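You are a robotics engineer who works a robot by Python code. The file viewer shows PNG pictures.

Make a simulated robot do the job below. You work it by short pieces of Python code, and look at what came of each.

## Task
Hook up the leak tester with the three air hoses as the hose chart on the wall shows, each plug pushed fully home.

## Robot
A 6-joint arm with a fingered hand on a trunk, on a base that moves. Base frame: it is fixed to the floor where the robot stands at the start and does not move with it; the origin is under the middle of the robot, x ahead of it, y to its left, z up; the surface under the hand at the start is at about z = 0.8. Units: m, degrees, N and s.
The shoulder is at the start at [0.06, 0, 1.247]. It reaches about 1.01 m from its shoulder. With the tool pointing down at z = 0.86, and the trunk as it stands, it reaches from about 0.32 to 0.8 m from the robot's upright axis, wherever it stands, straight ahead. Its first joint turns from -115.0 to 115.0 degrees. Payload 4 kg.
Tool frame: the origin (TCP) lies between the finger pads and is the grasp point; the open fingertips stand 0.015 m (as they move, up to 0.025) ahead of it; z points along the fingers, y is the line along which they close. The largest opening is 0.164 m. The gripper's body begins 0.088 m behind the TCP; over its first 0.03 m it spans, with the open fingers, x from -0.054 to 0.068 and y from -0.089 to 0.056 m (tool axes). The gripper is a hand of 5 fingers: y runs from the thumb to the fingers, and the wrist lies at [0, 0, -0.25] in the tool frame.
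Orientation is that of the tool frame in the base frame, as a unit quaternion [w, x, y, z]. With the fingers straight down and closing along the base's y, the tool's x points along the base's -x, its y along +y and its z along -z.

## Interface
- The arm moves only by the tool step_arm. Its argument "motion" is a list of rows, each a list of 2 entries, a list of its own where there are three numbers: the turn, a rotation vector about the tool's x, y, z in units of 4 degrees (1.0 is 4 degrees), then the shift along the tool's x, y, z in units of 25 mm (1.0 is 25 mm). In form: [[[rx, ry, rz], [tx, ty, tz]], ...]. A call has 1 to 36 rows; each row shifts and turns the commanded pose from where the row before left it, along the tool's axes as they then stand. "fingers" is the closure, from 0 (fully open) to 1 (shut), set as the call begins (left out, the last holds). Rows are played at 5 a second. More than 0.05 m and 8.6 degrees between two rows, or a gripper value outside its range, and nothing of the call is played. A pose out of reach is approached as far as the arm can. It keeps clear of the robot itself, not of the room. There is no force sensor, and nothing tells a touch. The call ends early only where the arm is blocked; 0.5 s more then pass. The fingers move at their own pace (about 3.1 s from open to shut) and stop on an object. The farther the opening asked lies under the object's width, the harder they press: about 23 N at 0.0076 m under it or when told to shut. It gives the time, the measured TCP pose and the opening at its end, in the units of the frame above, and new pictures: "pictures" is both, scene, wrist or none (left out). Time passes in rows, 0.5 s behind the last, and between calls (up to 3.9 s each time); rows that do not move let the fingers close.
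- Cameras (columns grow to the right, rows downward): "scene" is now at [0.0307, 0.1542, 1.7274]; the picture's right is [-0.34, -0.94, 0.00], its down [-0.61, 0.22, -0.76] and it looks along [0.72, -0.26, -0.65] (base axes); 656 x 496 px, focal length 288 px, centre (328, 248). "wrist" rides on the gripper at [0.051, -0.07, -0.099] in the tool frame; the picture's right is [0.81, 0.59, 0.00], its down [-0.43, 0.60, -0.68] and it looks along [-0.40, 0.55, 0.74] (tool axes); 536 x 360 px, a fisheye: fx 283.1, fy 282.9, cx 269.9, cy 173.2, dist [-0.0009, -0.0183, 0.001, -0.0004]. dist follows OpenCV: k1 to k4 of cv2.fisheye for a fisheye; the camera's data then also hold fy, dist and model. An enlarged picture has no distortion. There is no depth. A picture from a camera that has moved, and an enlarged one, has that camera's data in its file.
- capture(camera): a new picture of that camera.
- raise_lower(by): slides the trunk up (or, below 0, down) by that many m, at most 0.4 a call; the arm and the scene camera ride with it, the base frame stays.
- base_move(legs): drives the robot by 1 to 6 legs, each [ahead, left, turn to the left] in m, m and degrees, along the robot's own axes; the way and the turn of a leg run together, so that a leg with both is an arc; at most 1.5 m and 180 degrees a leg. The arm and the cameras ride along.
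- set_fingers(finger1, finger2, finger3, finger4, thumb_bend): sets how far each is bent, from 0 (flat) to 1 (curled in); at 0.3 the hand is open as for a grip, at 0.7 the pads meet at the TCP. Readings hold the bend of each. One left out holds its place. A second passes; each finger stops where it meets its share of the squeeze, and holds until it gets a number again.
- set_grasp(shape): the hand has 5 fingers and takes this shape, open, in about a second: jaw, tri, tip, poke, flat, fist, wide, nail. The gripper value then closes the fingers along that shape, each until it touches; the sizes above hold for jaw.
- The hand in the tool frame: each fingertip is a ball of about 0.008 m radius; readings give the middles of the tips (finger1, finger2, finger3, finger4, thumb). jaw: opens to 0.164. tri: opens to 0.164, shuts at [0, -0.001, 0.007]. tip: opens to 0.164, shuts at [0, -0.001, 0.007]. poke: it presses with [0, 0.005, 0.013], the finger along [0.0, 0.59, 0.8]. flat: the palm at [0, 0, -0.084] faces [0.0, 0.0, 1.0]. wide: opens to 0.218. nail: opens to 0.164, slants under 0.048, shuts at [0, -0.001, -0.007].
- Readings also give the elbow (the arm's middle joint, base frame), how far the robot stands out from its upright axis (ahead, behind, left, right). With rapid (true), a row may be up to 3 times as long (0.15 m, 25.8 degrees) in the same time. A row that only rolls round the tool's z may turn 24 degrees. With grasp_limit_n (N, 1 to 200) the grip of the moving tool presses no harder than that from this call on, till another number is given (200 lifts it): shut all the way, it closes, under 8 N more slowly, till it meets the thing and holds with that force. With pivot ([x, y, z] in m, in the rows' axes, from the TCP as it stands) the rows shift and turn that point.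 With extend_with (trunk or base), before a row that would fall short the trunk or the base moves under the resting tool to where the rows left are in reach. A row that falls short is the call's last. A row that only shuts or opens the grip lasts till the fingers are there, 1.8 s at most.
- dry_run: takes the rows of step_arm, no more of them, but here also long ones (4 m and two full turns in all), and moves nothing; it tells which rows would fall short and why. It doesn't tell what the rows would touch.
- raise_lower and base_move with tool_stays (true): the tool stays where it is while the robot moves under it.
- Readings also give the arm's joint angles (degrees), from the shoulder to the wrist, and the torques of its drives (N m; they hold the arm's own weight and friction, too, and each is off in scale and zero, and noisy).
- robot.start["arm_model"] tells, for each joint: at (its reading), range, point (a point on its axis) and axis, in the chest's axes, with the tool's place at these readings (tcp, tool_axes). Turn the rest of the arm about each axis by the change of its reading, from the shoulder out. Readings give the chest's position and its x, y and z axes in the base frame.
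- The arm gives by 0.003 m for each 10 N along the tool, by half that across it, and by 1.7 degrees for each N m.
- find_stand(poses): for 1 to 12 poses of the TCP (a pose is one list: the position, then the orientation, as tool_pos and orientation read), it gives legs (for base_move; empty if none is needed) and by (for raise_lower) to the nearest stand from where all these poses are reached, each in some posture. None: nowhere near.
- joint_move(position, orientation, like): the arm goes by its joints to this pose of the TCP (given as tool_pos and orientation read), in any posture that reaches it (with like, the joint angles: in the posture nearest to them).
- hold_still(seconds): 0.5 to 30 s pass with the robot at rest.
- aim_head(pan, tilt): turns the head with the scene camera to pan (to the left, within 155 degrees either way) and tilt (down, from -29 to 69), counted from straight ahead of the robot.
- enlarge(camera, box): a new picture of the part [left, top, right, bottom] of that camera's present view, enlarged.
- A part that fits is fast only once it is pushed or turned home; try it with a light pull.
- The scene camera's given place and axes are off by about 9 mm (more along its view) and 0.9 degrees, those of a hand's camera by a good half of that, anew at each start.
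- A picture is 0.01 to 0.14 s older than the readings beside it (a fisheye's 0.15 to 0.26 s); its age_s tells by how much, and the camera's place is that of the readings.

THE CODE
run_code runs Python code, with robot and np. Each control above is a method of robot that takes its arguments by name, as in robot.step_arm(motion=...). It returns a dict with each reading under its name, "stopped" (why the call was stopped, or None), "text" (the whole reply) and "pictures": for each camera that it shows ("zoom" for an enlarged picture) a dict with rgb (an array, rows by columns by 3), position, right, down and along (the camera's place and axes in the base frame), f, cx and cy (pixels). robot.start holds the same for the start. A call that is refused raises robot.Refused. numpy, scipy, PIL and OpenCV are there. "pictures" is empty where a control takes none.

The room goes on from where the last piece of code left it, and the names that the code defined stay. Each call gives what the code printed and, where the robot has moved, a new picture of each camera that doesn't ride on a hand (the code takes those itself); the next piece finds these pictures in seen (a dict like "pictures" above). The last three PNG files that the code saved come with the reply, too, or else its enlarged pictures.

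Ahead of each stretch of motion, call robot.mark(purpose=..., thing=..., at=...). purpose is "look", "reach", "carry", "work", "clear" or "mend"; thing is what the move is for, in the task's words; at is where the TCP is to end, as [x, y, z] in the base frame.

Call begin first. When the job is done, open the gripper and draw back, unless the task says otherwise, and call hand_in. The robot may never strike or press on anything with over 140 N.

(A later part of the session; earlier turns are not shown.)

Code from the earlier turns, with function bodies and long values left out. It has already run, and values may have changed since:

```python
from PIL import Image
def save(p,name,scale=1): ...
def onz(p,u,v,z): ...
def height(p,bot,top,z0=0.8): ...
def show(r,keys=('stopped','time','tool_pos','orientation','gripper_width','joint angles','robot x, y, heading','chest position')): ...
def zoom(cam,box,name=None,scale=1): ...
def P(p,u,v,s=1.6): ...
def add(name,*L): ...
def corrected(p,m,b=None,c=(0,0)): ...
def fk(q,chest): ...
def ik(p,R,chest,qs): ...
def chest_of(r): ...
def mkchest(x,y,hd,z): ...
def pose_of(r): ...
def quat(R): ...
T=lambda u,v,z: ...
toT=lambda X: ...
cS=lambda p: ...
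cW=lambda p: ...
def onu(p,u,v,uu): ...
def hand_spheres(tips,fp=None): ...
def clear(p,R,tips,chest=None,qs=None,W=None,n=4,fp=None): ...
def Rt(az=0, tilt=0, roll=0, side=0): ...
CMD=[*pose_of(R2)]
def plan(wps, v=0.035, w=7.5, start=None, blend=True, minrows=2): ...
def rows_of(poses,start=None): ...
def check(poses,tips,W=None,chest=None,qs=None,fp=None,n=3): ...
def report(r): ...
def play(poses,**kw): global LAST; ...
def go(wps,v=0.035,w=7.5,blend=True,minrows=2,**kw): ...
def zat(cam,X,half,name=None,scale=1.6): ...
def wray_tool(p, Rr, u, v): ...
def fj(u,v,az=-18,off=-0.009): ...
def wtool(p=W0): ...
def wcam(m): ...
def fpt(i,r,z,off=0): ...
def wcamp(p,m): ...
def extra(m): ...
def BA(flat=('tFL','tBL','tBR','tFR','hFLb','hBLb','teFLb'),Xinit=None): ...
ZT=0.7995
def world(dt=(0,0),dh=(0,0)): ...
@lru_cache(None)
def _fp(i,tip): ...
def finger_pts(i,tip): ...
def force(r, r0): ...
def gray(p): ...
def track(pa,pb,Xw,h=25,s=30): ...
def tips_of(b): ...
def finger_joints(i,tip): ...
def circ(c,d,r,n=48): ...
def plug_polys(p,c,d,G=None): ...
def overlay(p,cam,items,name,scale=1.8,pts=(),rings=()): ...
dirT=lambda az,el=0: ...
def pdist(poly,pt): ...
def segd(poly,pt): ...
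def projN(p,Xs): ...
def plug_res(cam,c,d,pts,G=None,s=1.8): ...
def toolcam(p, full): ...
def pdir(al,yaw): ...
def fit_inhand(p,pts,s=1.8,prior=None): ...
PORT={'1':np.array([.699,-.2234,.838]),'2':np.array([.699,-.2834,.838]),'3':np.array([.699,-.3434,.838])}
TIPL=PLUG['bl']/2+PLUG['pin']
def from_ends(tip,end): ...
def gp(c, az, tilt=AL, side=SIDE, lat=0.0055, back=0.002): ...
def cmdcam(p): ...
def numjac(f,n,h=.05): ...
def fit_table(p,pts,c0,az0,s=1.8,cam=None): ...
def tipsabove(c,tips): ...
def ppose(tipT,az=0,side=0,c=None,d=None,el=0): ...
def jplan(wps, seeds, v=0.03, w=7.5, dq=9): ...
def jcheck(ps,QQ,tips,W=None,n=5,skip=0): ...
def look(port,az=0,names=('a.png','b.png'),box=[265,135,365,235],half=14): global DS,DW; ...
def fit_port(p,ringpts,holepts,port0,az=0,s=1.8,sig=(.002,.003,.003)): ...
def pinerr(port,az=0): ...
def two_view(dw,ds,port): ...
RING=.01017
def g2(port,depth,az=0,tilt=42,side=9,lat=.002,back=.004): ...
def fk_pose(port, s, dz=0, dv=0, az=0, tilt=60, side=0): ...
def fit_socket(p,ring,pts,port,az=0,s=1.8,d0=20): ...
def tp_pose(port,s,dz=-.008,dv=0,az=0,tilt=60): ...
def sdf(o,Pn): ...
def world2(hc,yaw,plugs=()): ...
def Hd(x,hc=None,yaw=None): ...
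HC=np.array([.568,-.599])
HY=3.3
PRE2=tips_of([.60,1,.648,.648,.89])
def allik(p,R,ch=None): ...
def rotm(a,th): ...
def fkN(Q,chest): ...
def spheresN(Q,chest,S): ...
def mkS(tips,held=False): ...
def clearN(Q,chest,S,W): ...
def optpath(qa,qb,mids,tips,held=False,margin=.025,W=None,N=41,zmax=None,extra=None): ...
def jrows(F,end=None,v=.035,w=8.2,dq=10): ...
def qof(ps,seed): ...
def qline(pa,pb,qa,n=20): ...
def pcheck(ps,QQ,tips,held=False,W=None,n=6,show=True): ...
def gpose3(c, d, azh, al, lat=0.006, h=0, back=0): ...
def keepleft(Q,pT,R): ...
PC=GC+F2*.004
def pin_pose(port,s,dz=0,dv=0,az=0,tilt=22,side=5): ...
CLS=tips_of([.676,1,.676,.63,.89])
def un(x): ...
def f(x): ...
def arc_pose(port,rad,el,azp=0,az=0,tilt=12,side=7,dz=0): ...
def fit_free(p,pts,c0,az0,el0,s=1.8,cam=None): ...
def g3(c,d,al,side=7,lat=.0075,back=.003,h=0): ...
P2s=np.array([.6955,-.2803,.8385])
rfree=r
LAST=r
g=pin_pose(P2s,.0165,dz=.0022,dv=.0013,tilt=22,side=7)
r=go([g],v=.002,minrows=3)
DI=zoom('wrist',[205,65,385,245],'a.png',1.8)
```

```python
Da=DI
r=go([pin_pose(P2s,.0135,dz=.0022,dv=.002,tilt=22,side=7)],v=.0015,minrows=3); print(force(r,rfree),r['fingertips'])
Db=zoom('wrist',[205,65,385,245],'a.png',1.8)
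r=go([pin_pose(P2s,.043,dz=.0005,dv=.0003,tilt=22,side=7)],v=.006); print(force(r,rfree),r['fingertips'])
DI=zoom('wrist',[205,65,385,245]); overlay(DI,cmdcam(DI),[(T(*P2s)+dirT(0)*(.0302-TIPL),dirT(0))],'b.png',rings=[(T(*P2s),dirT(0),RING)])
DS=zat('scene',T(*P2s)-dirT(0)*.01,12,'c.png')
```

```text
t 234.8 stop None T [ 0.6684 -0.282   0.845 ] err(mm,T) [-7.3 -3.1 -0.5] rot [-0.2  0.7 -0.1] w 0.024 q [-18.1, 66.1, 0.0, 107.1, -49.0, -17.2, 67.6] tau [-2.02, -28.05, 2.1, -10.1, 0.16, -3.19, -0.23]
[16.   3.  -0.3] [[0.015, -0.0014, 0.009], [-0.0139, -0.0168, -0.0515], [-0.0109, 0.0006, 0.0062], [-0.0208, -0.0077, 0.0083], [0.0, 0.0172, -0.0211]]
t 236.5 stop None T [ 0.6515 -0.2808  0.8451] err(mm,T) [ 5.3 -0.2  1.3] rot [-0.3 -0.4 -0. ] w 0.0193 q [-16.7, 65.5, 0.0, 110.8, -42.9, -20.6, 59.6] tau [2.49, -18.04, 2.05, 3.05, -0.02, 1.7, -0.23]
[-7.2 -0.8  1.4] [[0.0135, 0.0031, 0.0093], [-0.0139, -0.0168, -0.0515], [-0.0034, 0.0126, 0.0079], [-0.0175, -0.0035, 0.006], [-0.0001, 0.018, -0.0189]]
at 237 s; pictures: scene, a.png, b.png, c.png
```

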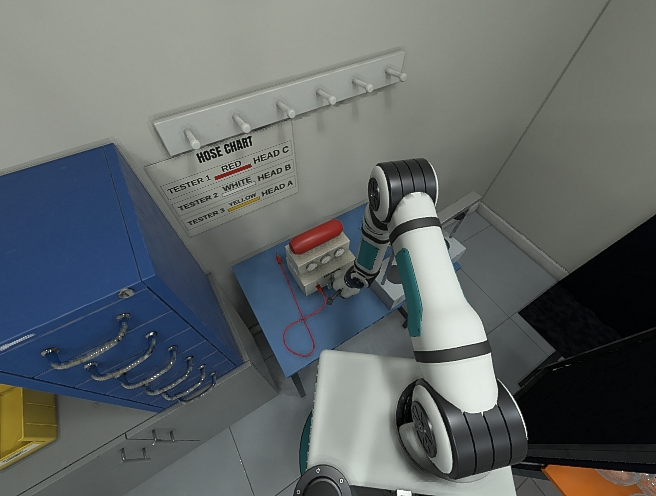

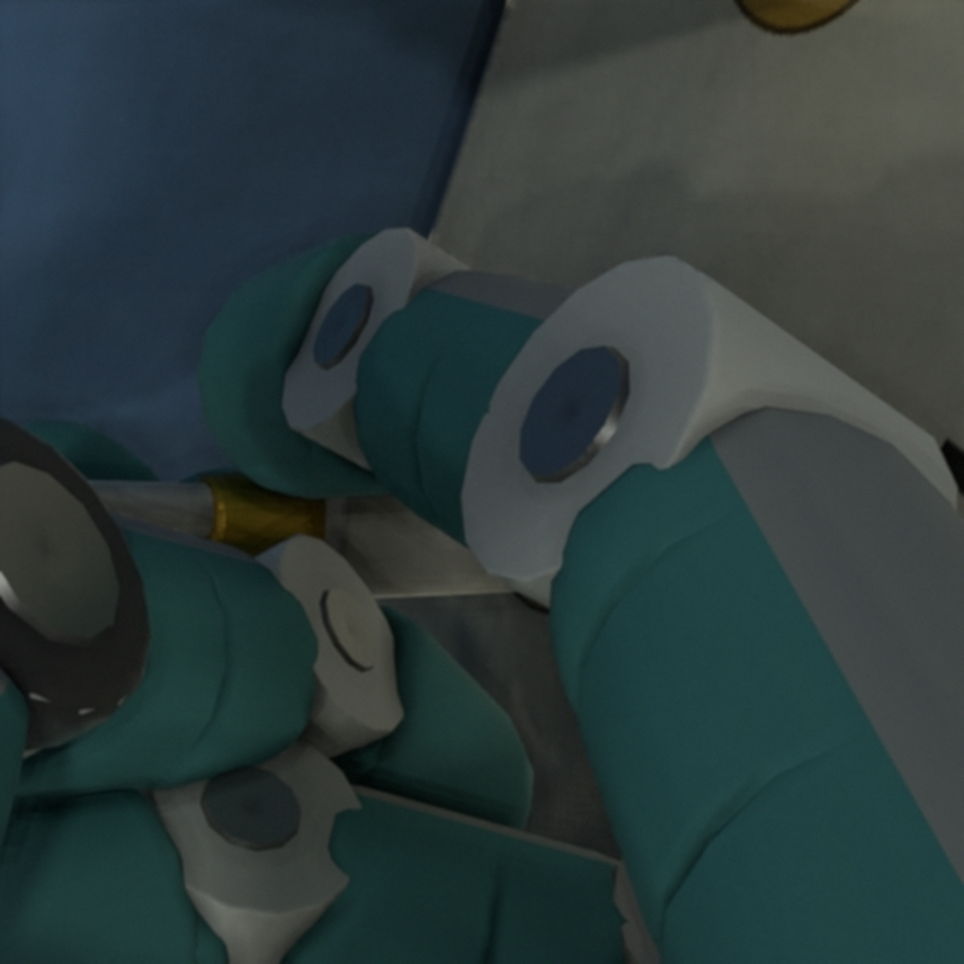

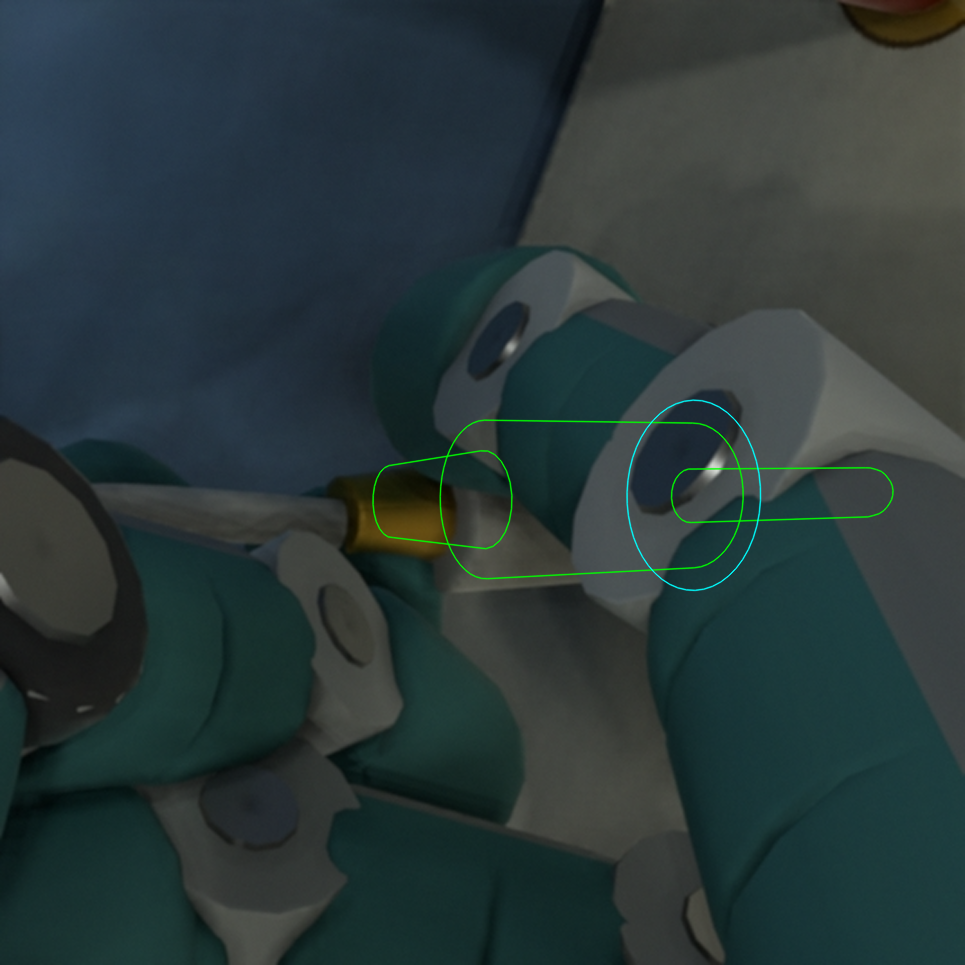

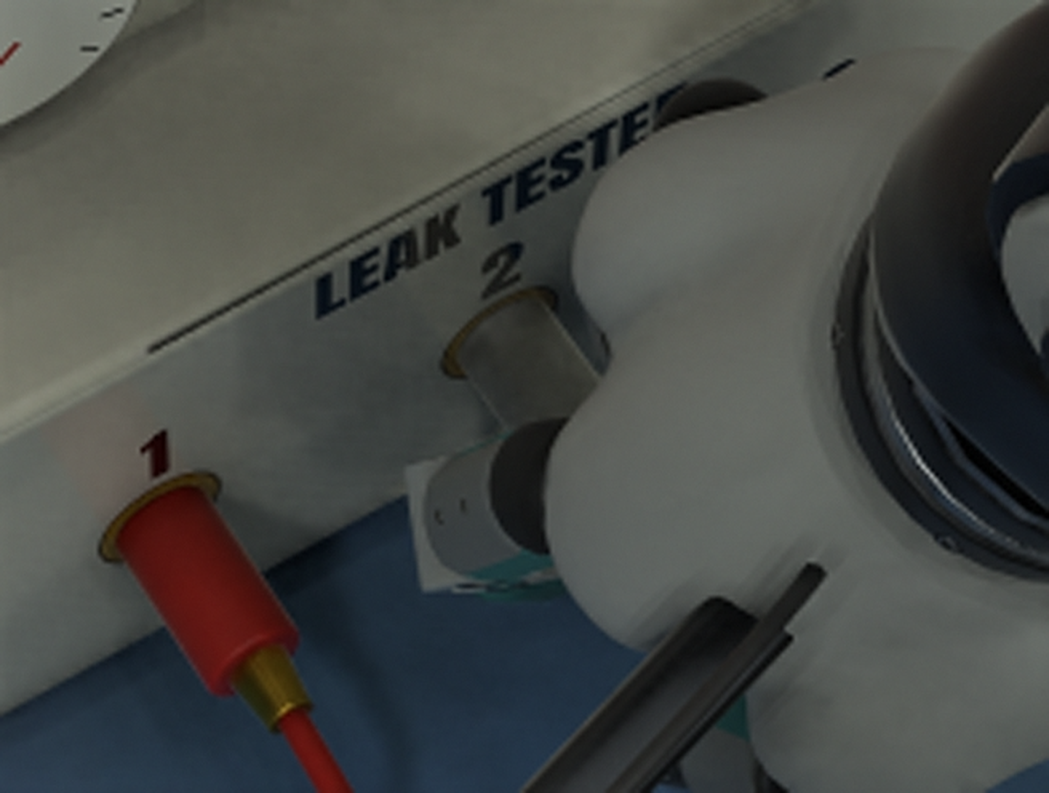

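```python
robot.mark(purpose='clear',thing='white hose plug at tester port 2',at=(CMD[0]+[0,0,.04]).tolist())
r=robot.set_fingers(finger1=.60,finger3=.648,finger4=.648); LAST=r
DI=zoom('wrist',[205,65,385,245]); overlay(DI,cmdcam(DI),[(T(*P2s)+dirT(0)*(.0302-TIPL),dirT(0))],'a.png',rings=[(T(*P2s),dirT(0),RING)])
Z4=zoom('scene',[335,205,435,305],'b.png',1.6)
W1=robot.capture(camera='wrist')['pictures']['wrist']; save(W1,'w.png',1.8)
```

```text
at 238 s; pictures: scene, a.png, b.png, w.png
```

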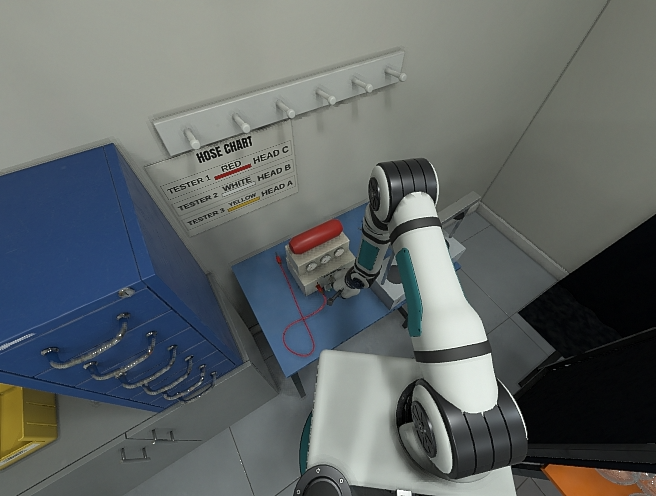

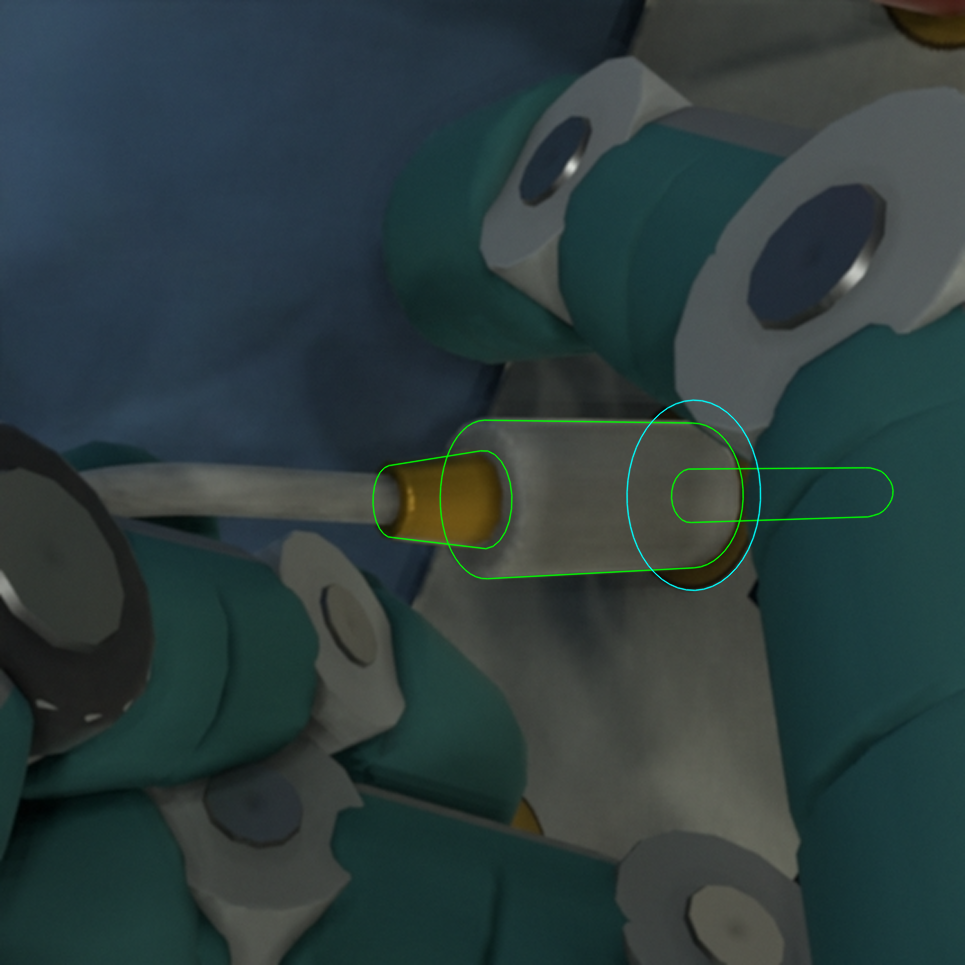

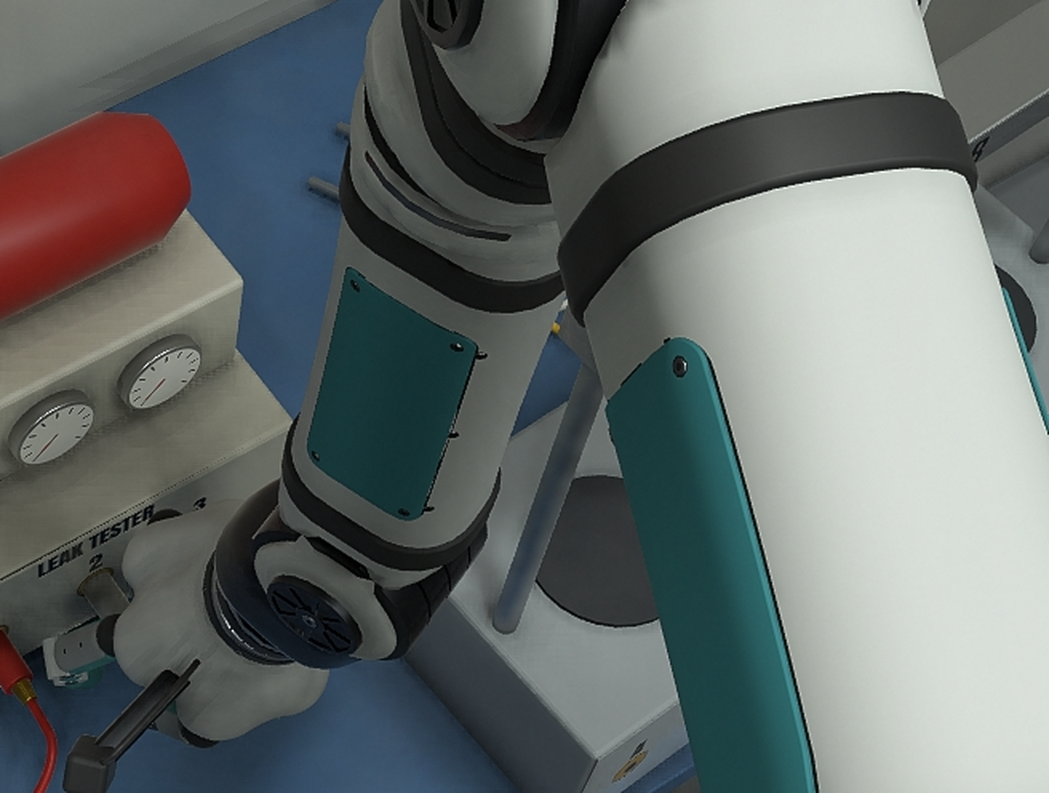

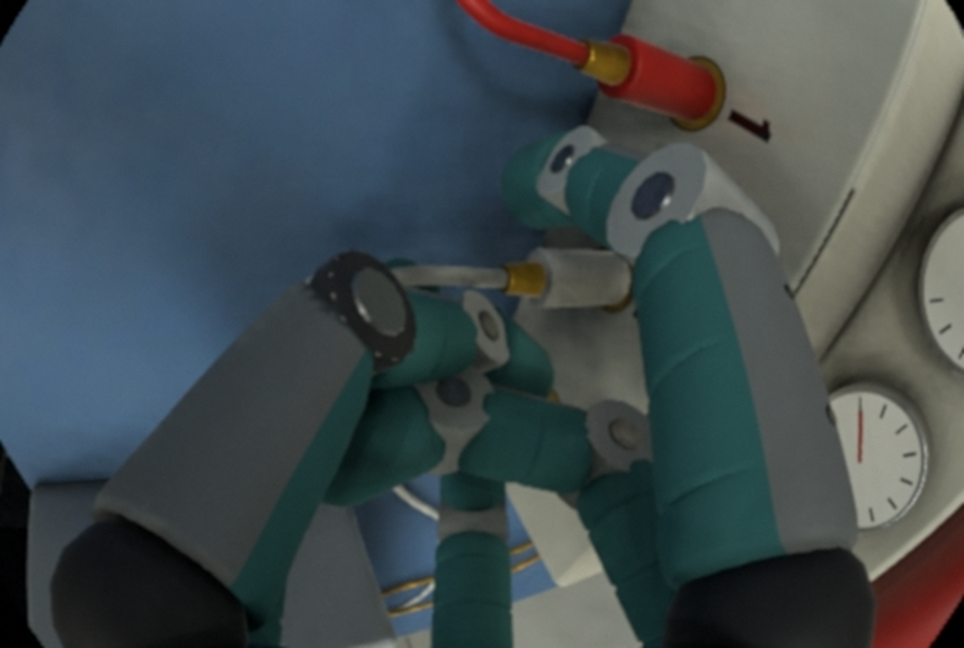

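```python
WORLD=world2(HC,HY,[('1',PORT['1'],0),('2',PORT['2'],0)])
up=(CMD[0]+T(-.004,0,.03),CMD[1]); qa=qof(CMD,LAST['joint angles']); L1=qline(CMD,up,qa); qa1=L1[-1]
lk=(T(.735,-.485,.915),Rt(az=50,tilt=10,side=0,roll=108)); print(allik(*lk))
qb=qof(lk,[-5,70,0,70,15,42,-75])
F=optpath(qa1,qb,[qa1+(qb-qa1)*s for s in(.25,.5,.75)],PRE2,margin=.024)
ps,QQ=jrows(np.r_[L1,F[1:]],lk,v=.03,w=8); ok=pcheck(ps,QQ,PRE2); print(QQ[::3].round(0))
```

```text
[array([ -4.,  71.,   0.,  69.,  16.,  40., -78.])]
18 rows [('f3/plug2', (6, 0)), ('f1/plug1', (18, 0)), ('f4/head', (24, 5)), ('f3/tlow', (24, 6)), ('f2/tup', (27, 10)), ('f4/table', (30, 0))]
qmin [-17.  56.   0.  69. -45. -20. -78.] qmax [ -4.  71.   0. 114.  16.  40.  62.]
[[0.645, -0.281, 0.851], [0.652, -0.322, 0.893], [0.665, -0.377, 0.915], [0.684, -0.422, 0.922], [0.707, -0.454, 0.92], [0.728, -0.478, 0.916]]
every row is in reach
[[-17.  65.   0. 112. -44. -20.  60.]
 [-17.  58.   0. 112. -37.  -8.  44.]
 [-16.  56.   0. 105. -25.   8.  16.]
 [-13.  59.   0.  93. -12.  22. -12.]
 [ -9.  64.   0.  82.  -0.  32. -40.]
 [ -5.  69.   0.  72.  12.  38. -68.]]
at 238 s; pictures: scene
```

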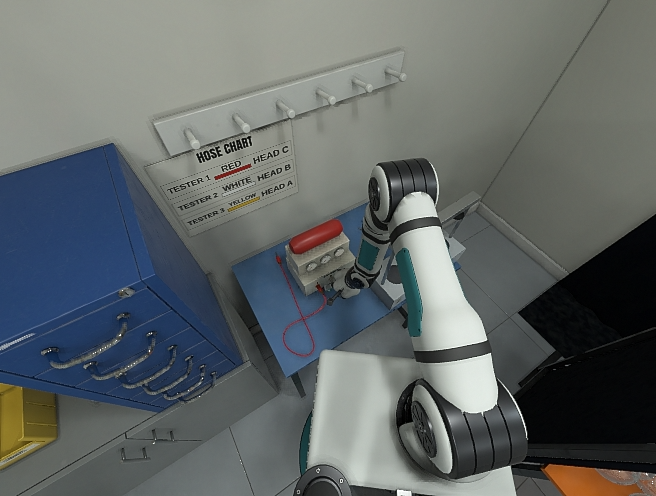

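```python
r=go([(CMD[0]+T(-.002,-.003,.036),CMD[1])],v=.015)
W1=robot.capture(camera='wrist')['pictures']['wrist']; save(W1,'w.png',1.8)
Z4=zoom('scene',[300,235,400,320],'b.png',1.6)
```

```text
t 239.1 stop None T [ 0.6448 -0.2846  0.8799] err(mm,T) [ 0.5 -1.   0.1] rot [-0.2  0.  -0. ] w 0.0298 q [-16.2, 59.7, 0.0, 115.1, -46.7, -19.2, 63.2] tau [1.78, -21.9, 2.09, -3.22, 0.1, -0.4, -0.19]
at 239 s; pictures: scene, w.png, b.png
```

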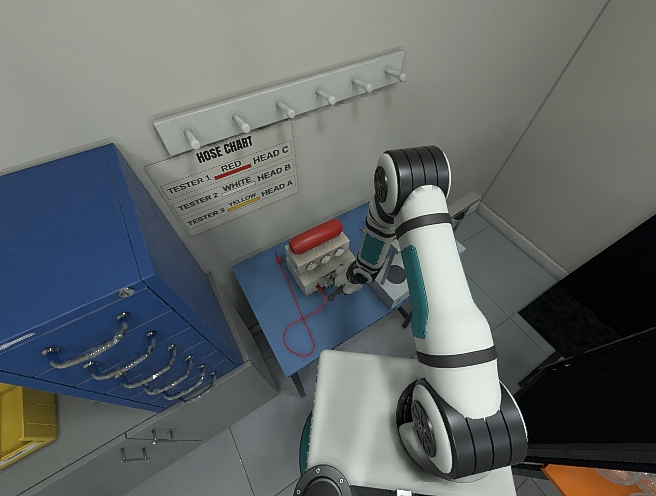

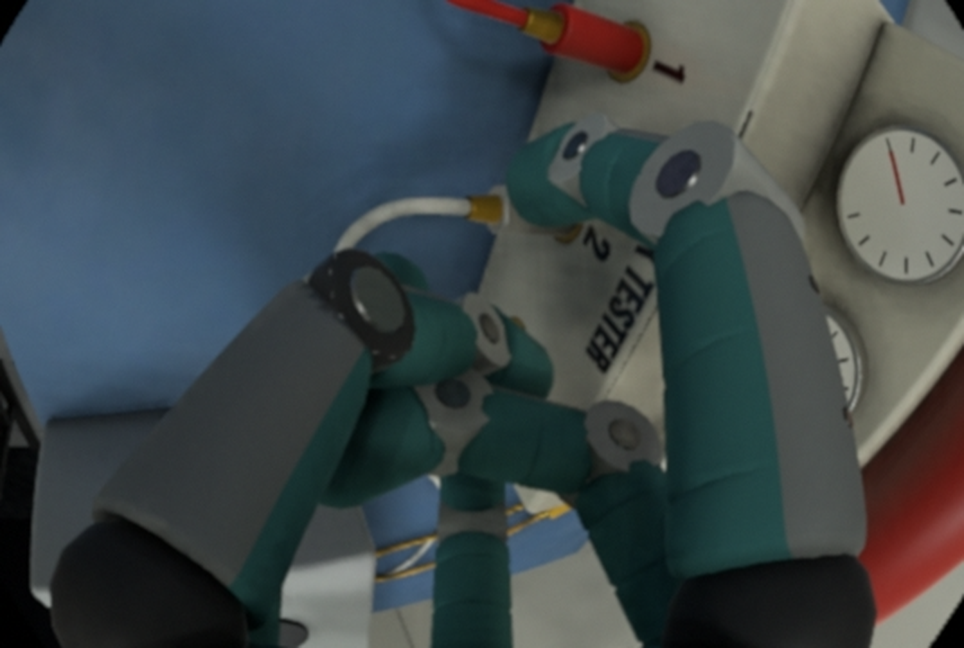

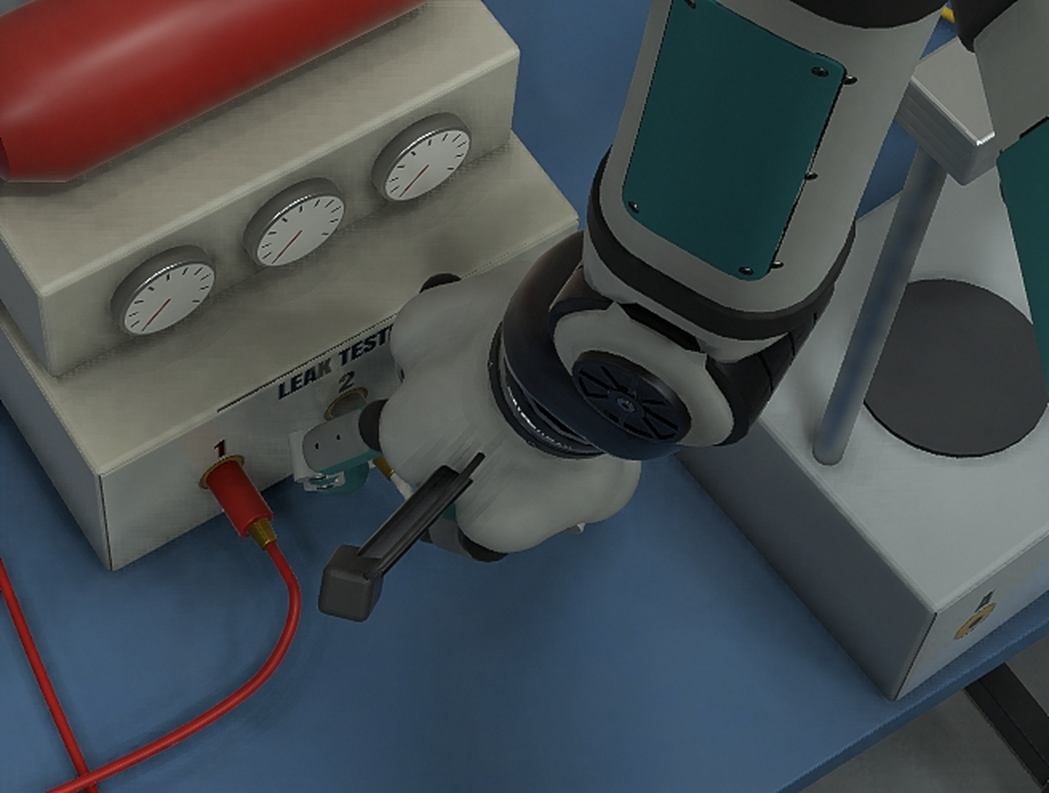

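```python
qa=qof(CMD,LAST['joint angles'])
F=optpath(qa,qb,[qa+(qb-qa)*s for s in(.25,.5,.75)],PRE2,margin=.024)
ps,QQ=jrows(F,lk,v=.03,w=8); ok=pcheck(ps,QQ,PRE2)
if ok and len(ps)<22:
    robot.mark(purpose='reach',thing='hose plugs behind the test head',at=lk[0].tolist())
    r=play(ps)
    W1=robot.capture(camera='wrist')['pictures']['wrist']; save(W1,'w.png',1.8)
    Z4=zoom('scene',[330,205,450,305],'b.png',1.6)
```

```text
17 rows [('f3/tlow', (24, 5)), ('f4/head', (25, 4)), ('f2/tup', (28, 9)), ('cam/postL', (30, 10)), ('f3/plug2', (31, 0)), ('palm/tank', (33, 10))]
qmin [-17.  56.   0.  69. -46. -18. -78.] qmax [ -4.  71.   0. 114.  16.  40.  62.]
[[0.646, -0.289, 0.882], [0.659, -0.344, 0.906], [0.67, -0.401, 0.917], [0.69, -0.443, 0.915], [0.714, -0.468, 0.912], [0.733, -0.483, 0.915]]
every row is in reach
t 243.0 stop None T [ 0.7349 -0.4865  0.9164] err(mm,T) [-0.1 -1.5  1.4] rot [0.  0.2 0.3] w 0.0298 q [-3.9, 70.4, 0.0, 69.3, 15.4, 40.3, -77.9] tau [1.35, -28.62, 2.11, -8.06, 0.31, 0.12, -0.19]
at 243 s; pictures: scene, w.png, b.png
```

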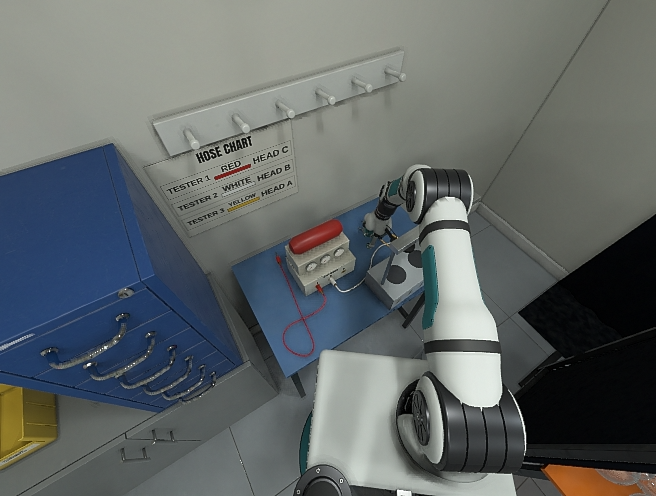

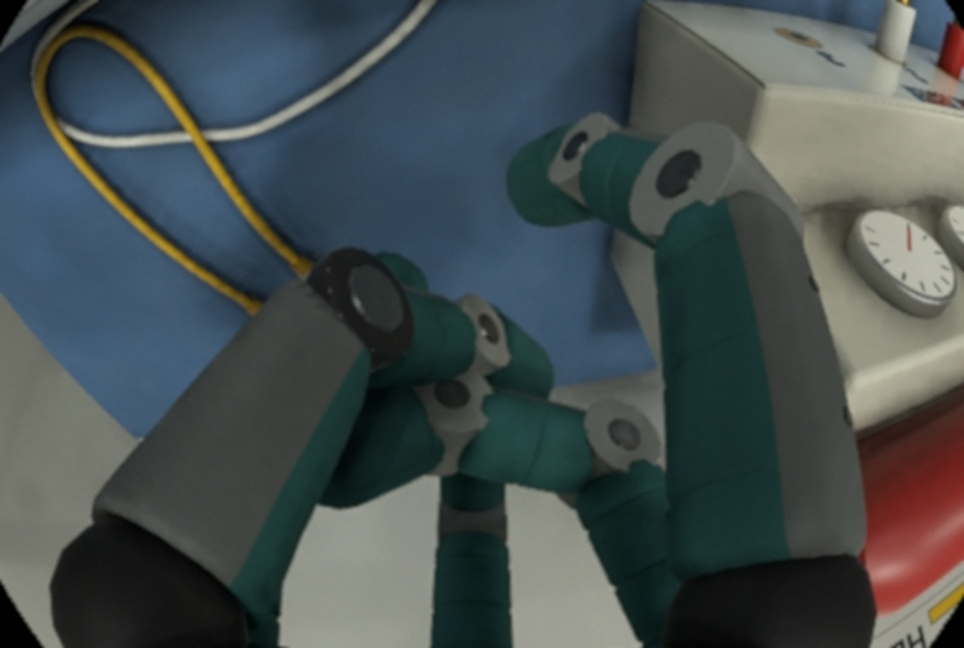

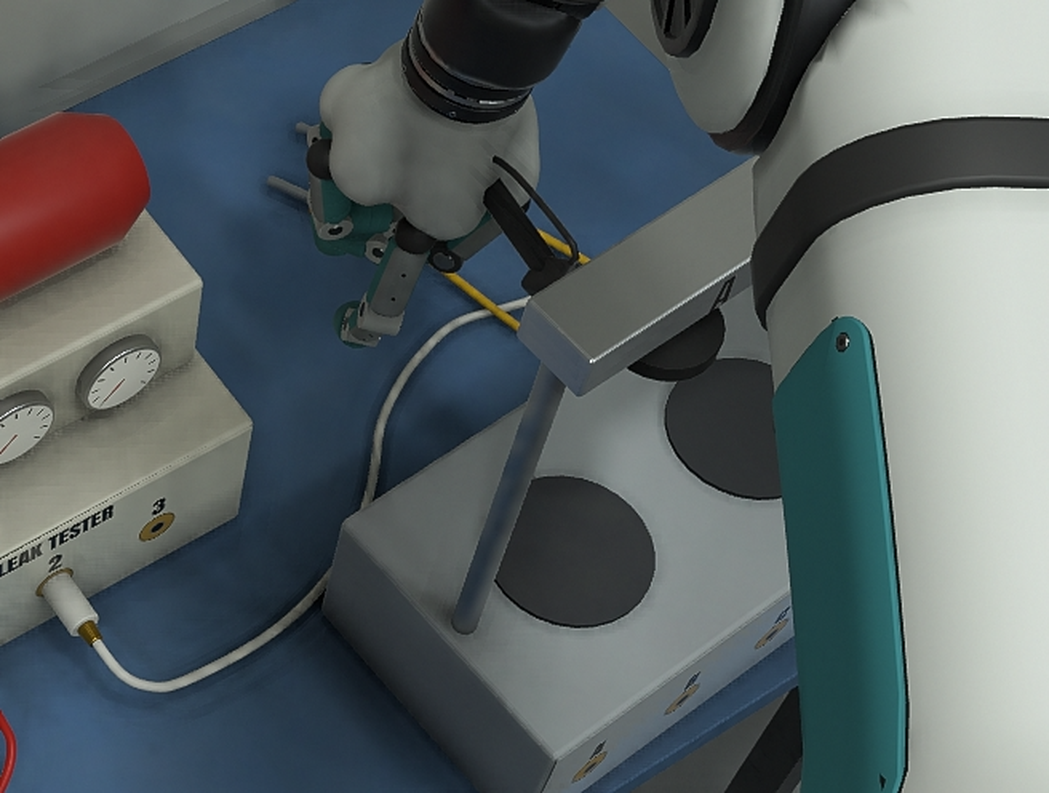

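```python
cw=cmdcam(W1); c=cS(Z4)
def tr(cam,pts,z,s): return np.array([toT(onz(*P(cam,x,y,s),z))[:2] for x,y in pts])
ye=tr(cw,[(297,264),(250,215),(205,148),(165,92),(125,50),(85,31),(55,45),(40,80),(50,120),(90,175),(150,233),(200,272),(243,300)],ZT+.006,1.8)
wh=tr(cw,[(430,2),(380,52),(320,95),(260,127),(200,136),(130,142),(85,139),(60,122),(37,85),(42,50),(65,20),(92,2)],ZT+.003,1.8)
ws=tr(c,[(328,572),(368,500),(377,430),(405,375),(450,325),(490,312),(525,303)],ZT+.003,1.6)
print(ye.round(3).tolist(),np.linalg.norm(np.diff(ye,axis=0),axis=1).sum())
print(wh.round(3).tolist()); print(ws.round(3).tolist())
print(tr(c,[(268,180),(305,196),(298,126)],ZT+.0078,1.6))
print(tr(cw,[(150,0),(250,0),(350,0),(430,0)],ZT+.008,1.8))
Z5=zoom('wrist',[0,0,150,100],'a.png',1.8)
```

```text
[[0.811, -0.566], [0.775, -0.579], [0.735, -0.587], [0.705, -0.595], [0.68, -0.606], [0.664, -0.622], [0.663, -0.64], [0.675, -0.655], [0.695, -0.66], [0.73, -0.652], [0.772, -0.636], [0.804, -0.62], [0.829, -0.605]] 0.3635607061967025
[[0.694, -0.483], [0.712, -0.505], [0.726, -0.532], [0.734, -0.56], [0.731, -0.588], [0.723, -0.624], [0.713, -0.647], [0.699, -0.657], [0.676, -0.661], [0.662, -0.65], [0.655, -0.632], [0.654, -0.616]]
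[[0.647, -0.417], [0.67, -0.459], [0.702, -0.489], [0.723, -0.523], [0.736, -0.564], [0.731, -0.588], [0.726, -0.609]]
[[ 0.8677 -0.5344]
 [ 0.8474 -0.5457]
 [ 0.8912 -0.5723]]
[[ 0.6639 -0.5869]
 [ 0.6779 -0.5478]
 [ 0.6873 -0.5117]
 [ 0.6924 -0.4833]]
at 243 s; pictures: a.png
```

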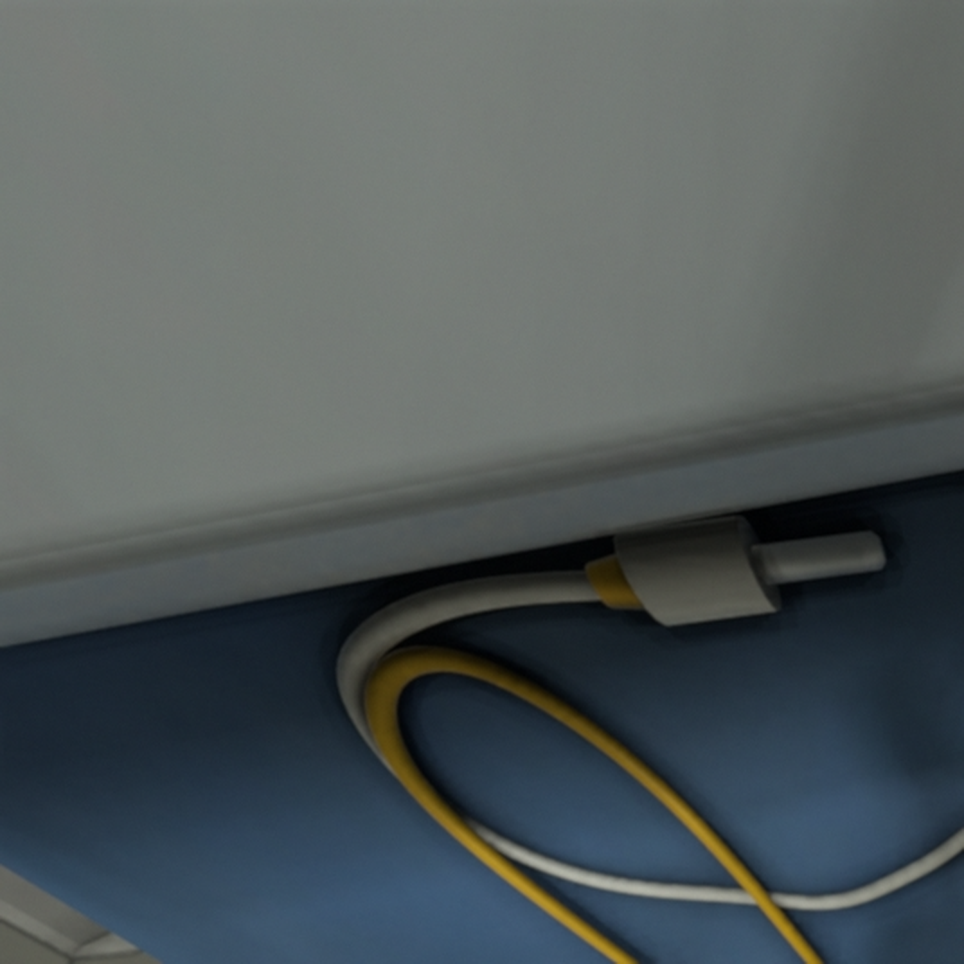

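```python
ch=chest_of(LAST); print(toT(ch[0]),toT(fk(LAST['joint angles'],ch)[2][1]))
cY2,aY2=from_ends(np.array([.8677,-.5344,0]),np.array([.813,-.567,0])); cY1,aY1=from_ends(np.array([.8912,-.5723,0]),np.array([.831,-.604,0])); print(cY2,aY2,cY1,aY1)
for nm,c,az in(('Y2',cY2,aY2),('Y1',cY1,aY1)):
  for dz in(0,-.05,-.1,-.15):
    c2=(ch[0]+[0,0,dz],ch[1])
    for tilt,side in((8,0),(14,-6)):
        g=gp([*c,ZT+.0102],az,tilt=tilt,side=side,lat=.007,back=.001); q,e,cl=clear(*g,PRE2,c2,[-3,88,0,40,17,45,-70],n=7); print(nm,dz,tilt,side,q.round(0),round(e,4),[x for x in cl if 'table' not in x[0]][:2])
```

```text
[ 0.1307 -0.1302  1.3665] [ 0.1766 -0.1668  1.3668]
[ 0.8319 -0.5557] 30.794014616967914 [ 0.8524 -0.5927] 27.770307258790176
Y2 0 8 0 [ -4. 107.   0.  10.   8.  60. -50.] 0.0527 [('fore/bar', 0), ('fore/padA', 15)]
Y2 0 14 -6 [ -3. 108.   0.  10.  12.  51. -55.] 0.0239 [('fore/bar', -15), ('fore/padA', -1)]
Y2 -0.05 8 0 [ -4. 103.   0.  10.   8.  63. -49.] 0.0358 [('fore/bar', -14), ('elbow/bar', -1)]
Y2 -0.05 14 -6 [ -3. 105.   0.   8.  12.  56. -54.] 0.0008 [('fore/bar', -30), ('fore/padA', -16)]
Y2 -0.1 8 0 [ -4.  96.   0.  17.   8.  64. -49.] 0.0198 [('fore/bar', -15), ('elbow/bar', -12)]
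Y2 -0.1 14 -6 [ -3.  88.   0.  34.  14.  47. -56.] 0.0 [('fore/bar', 3), ('fore/padA', 13)]
Y2 -0.15 8 0 [ -4.  91.   0.  19.   8.  67. -49.] 0.0076 [('elbow/bar', -32), ('fore/bar', -27)]
Y2 -0.15 14 -6 [ -3.  80.   0.  43.  14.  47. -56.] 0.0 [('fore/bar', 3), ('fore/padA', 13)]
Y1 0 8 0 [ -3. 106.   0.  10.   7.  60. -48.] 0.085 [('fore/bar', 4), ('fore/padA', 18)]
Y1 0 14 -6 [ -2. 107.   0.  10.  11.  52. -52.] 0.0559 [('fore/bar', -10), ('fore/padA', 3)]
Y1 -0.05 8 0 [ -3. 102.   0.  10.   7.  63. -47.] 0.0688 [('fore/bar', -9), ('elbow/bar', 3)]
Y1 -0.05 14 -6 [ -2. 104.   0.  10.  11.  55. -51.] 0.0385 [('fore/bar', -20), ('fore/padA', -9)]
Y1 -0.1 8 0 [ -3.  99.   0.  10.   7.  67. -47.] 0.0552 [('fore/bar', -26), ('elbow/bar', -22)]
Y1 -0.1 14 -6 [ -2. 100.   0.  10.  11.  59. -51.] 0.0239 [('fore/bar', -37), ('elbow/bar', -25)]
Y1 -0.15 8 0 [ -3.  96.   0.  10.   7.  70. -47.] 0.0445 [('elbow/bar', -43), ('fore/bar', -41)]
Y1 -0.15 14 -6 [ -2.  93.   0.  17.  11.  59. -51.] 0.0102 [('fore/bar', -36), ('elbow/bar', -35)]
at 243 s; pictures: none, as the robot has not moved
```

```python
S00=robot.start['pictures']['scene']; save(S00,'a.png',1.6)
S1=robot.capture(camera='scene')['pictures']['scene']
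Z6=zoom('scene',[240,300,480,496],'b.png',1.6)
Z7=zoom('scene',[420,280,656,496],'c.png',1.6)
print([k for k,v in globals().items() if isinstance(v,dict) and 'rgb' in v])
print(robot.start['text'][:1500])
```

```text
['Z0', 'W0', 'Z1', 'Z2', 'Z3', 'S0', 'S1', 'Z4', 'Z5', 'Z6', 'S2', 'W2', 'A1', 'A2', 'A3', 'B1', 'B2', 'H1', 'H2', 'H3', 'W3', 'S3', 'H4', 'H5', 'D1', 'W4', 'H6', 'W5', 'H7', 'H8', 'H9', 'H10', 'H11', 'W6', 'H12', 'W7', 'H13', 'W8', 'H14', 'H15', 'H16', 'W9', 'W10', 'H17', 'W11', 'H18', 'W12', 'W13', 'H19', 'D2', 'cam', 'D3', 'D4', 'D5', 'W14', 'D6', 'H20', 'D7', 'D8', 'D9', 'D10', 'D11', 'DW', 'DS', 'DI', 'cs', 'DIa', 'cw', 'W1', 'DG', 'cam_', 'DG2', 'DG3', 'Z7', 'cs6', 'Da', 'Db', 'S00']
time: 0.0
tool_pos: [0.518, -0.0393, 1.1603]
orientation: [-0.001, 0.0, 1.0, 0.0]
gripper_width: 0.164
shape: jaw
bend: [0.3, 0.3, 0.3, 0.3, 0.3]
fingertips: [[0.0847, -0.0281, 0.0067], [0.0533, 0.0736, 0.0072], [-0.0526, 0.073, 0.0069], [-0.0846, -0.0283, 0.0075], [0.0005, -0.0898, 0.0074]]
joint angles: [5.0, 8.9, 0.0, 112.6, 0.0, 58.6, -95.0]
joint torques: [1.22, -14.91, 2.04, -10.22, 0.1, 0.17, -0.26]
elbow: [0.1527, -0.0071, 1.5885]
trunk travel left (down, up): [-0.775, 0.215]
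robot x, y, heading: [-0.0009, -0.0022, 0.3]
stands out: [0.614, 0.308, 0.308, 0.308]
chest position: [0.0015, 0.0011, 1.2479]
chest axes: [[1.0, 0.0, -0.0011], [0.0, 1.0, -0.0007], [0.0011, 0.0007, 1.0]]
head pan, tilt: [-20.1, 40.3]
at 243 s; pictures: a.png, b.png, c.png
```

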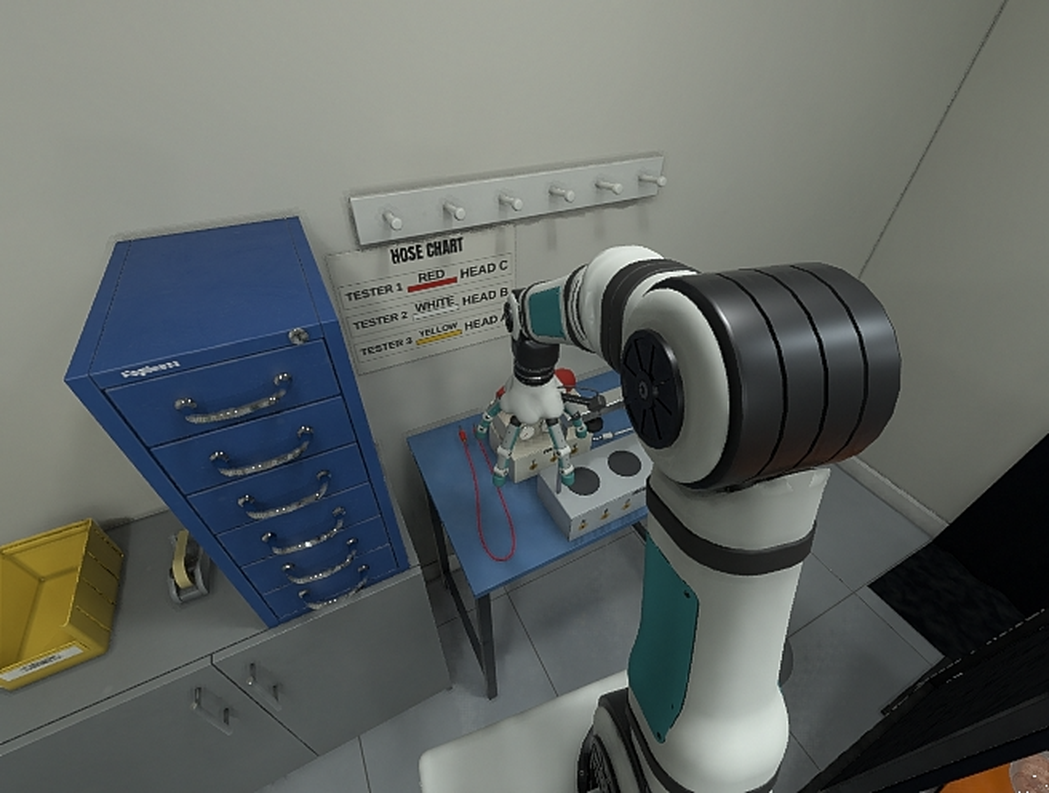

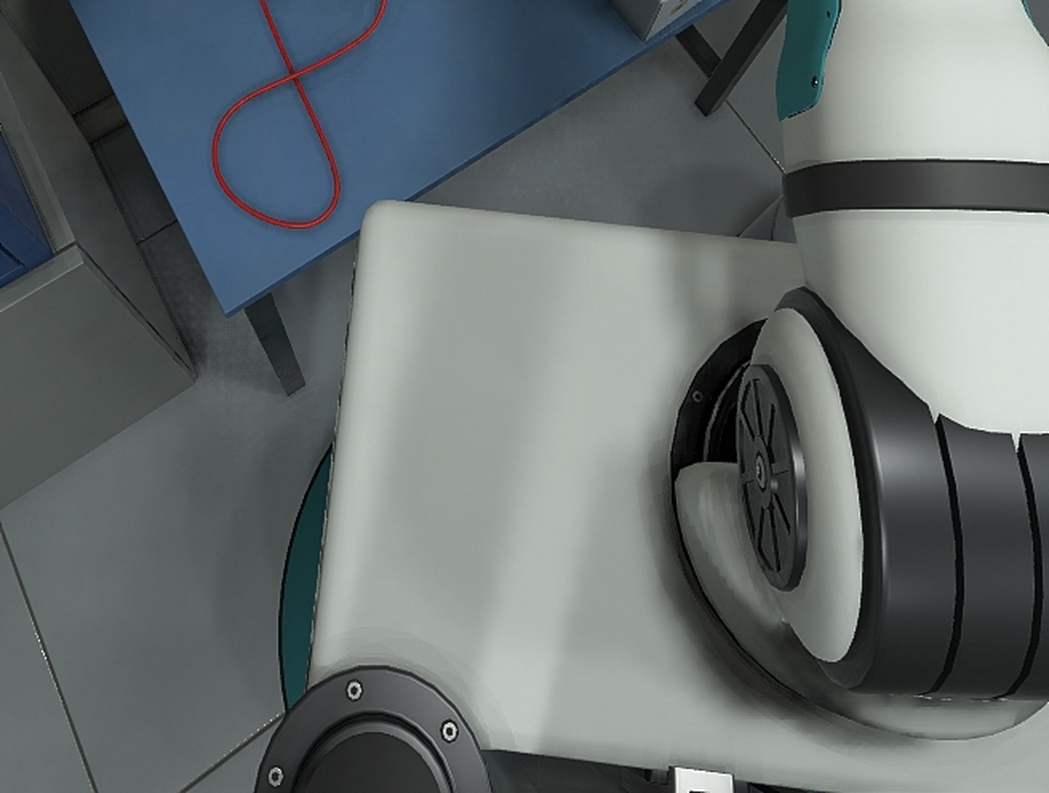

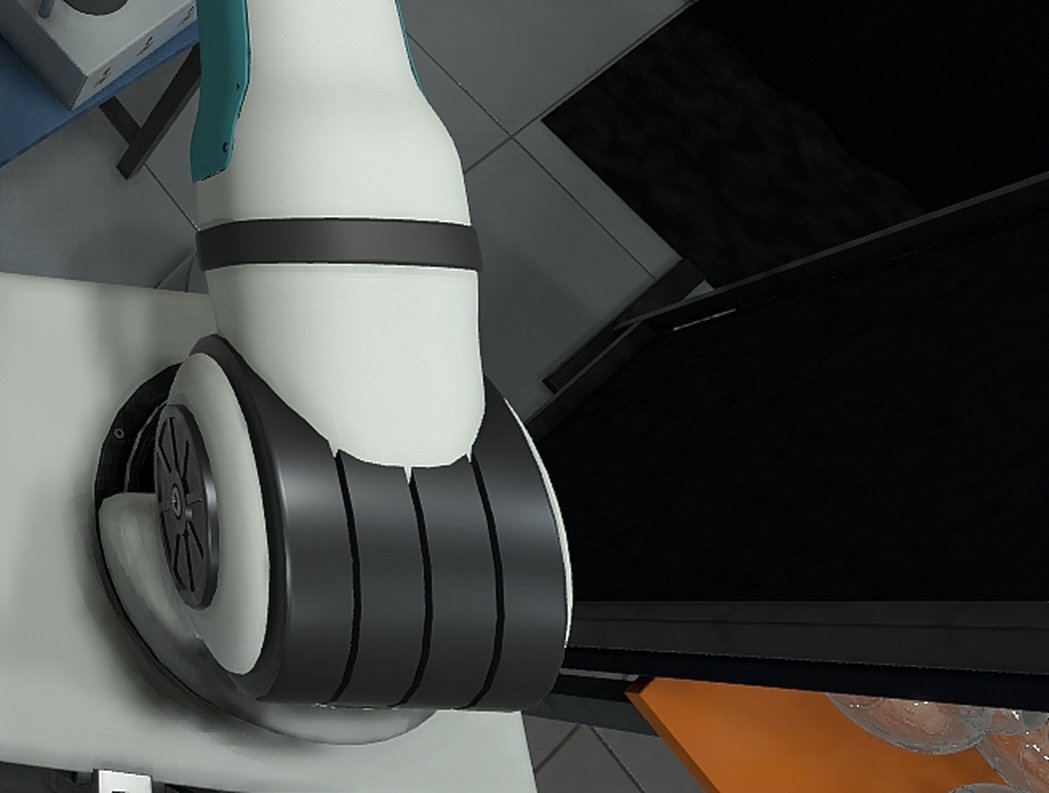

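```python
c=cS(Z6)
for x,y in[(288,395),(304,384),(707,115),(696,103),(196,380)]: print(toT(onz(*P(c,x,y),0)).round(3))
ks=[k for k,v in globals().items() if isinstance(v,dict) and 'rgb' in v and v['rgb'].shape[:2]==(496,656) and k not in('Z6','Z7','Z4','Z1','S00','S1','S0','cs','cs6','DS','c')]
sheet=Image.new('RGB',(6*219,5*180))
from PIL import ImageDraw
for i,k in enumerate(ks[:30]):
    im=Image.fromarray(globals()[k]['rgb'].astype(np.uint8)).resize((219,165)); sheet.paste(im,((i%6)*219,(i//6)*180+14)); ImageDraw.Draw(sheet).text(((i%6)*219+3,(i//6)*180+2),k,fill=(255,255,0))
sheet.save('a.png'); print(ks)
```

```text
[0.511 0.01  0.   ]
[ 0.511 -0.016  0.   ]
[ 0.509 -0.754 -0.   ]
[ 0.534 -0.751 -0.   ]
[0.596 0.111 0.   ]
['Z0', 'Z2', 'S2', 'A1', 'A2', 'A3', 'H1', 'H2', 'H3', 'S3', 'H4', 'H6', 'H7', 'H8', 'H9', 'H10', 'H11', 'H12', 'H13', 'H14', 'H15', 'H16', 'H17', 'H18', 'H19', 'H20']
at 243 s; pictures: a.png
```

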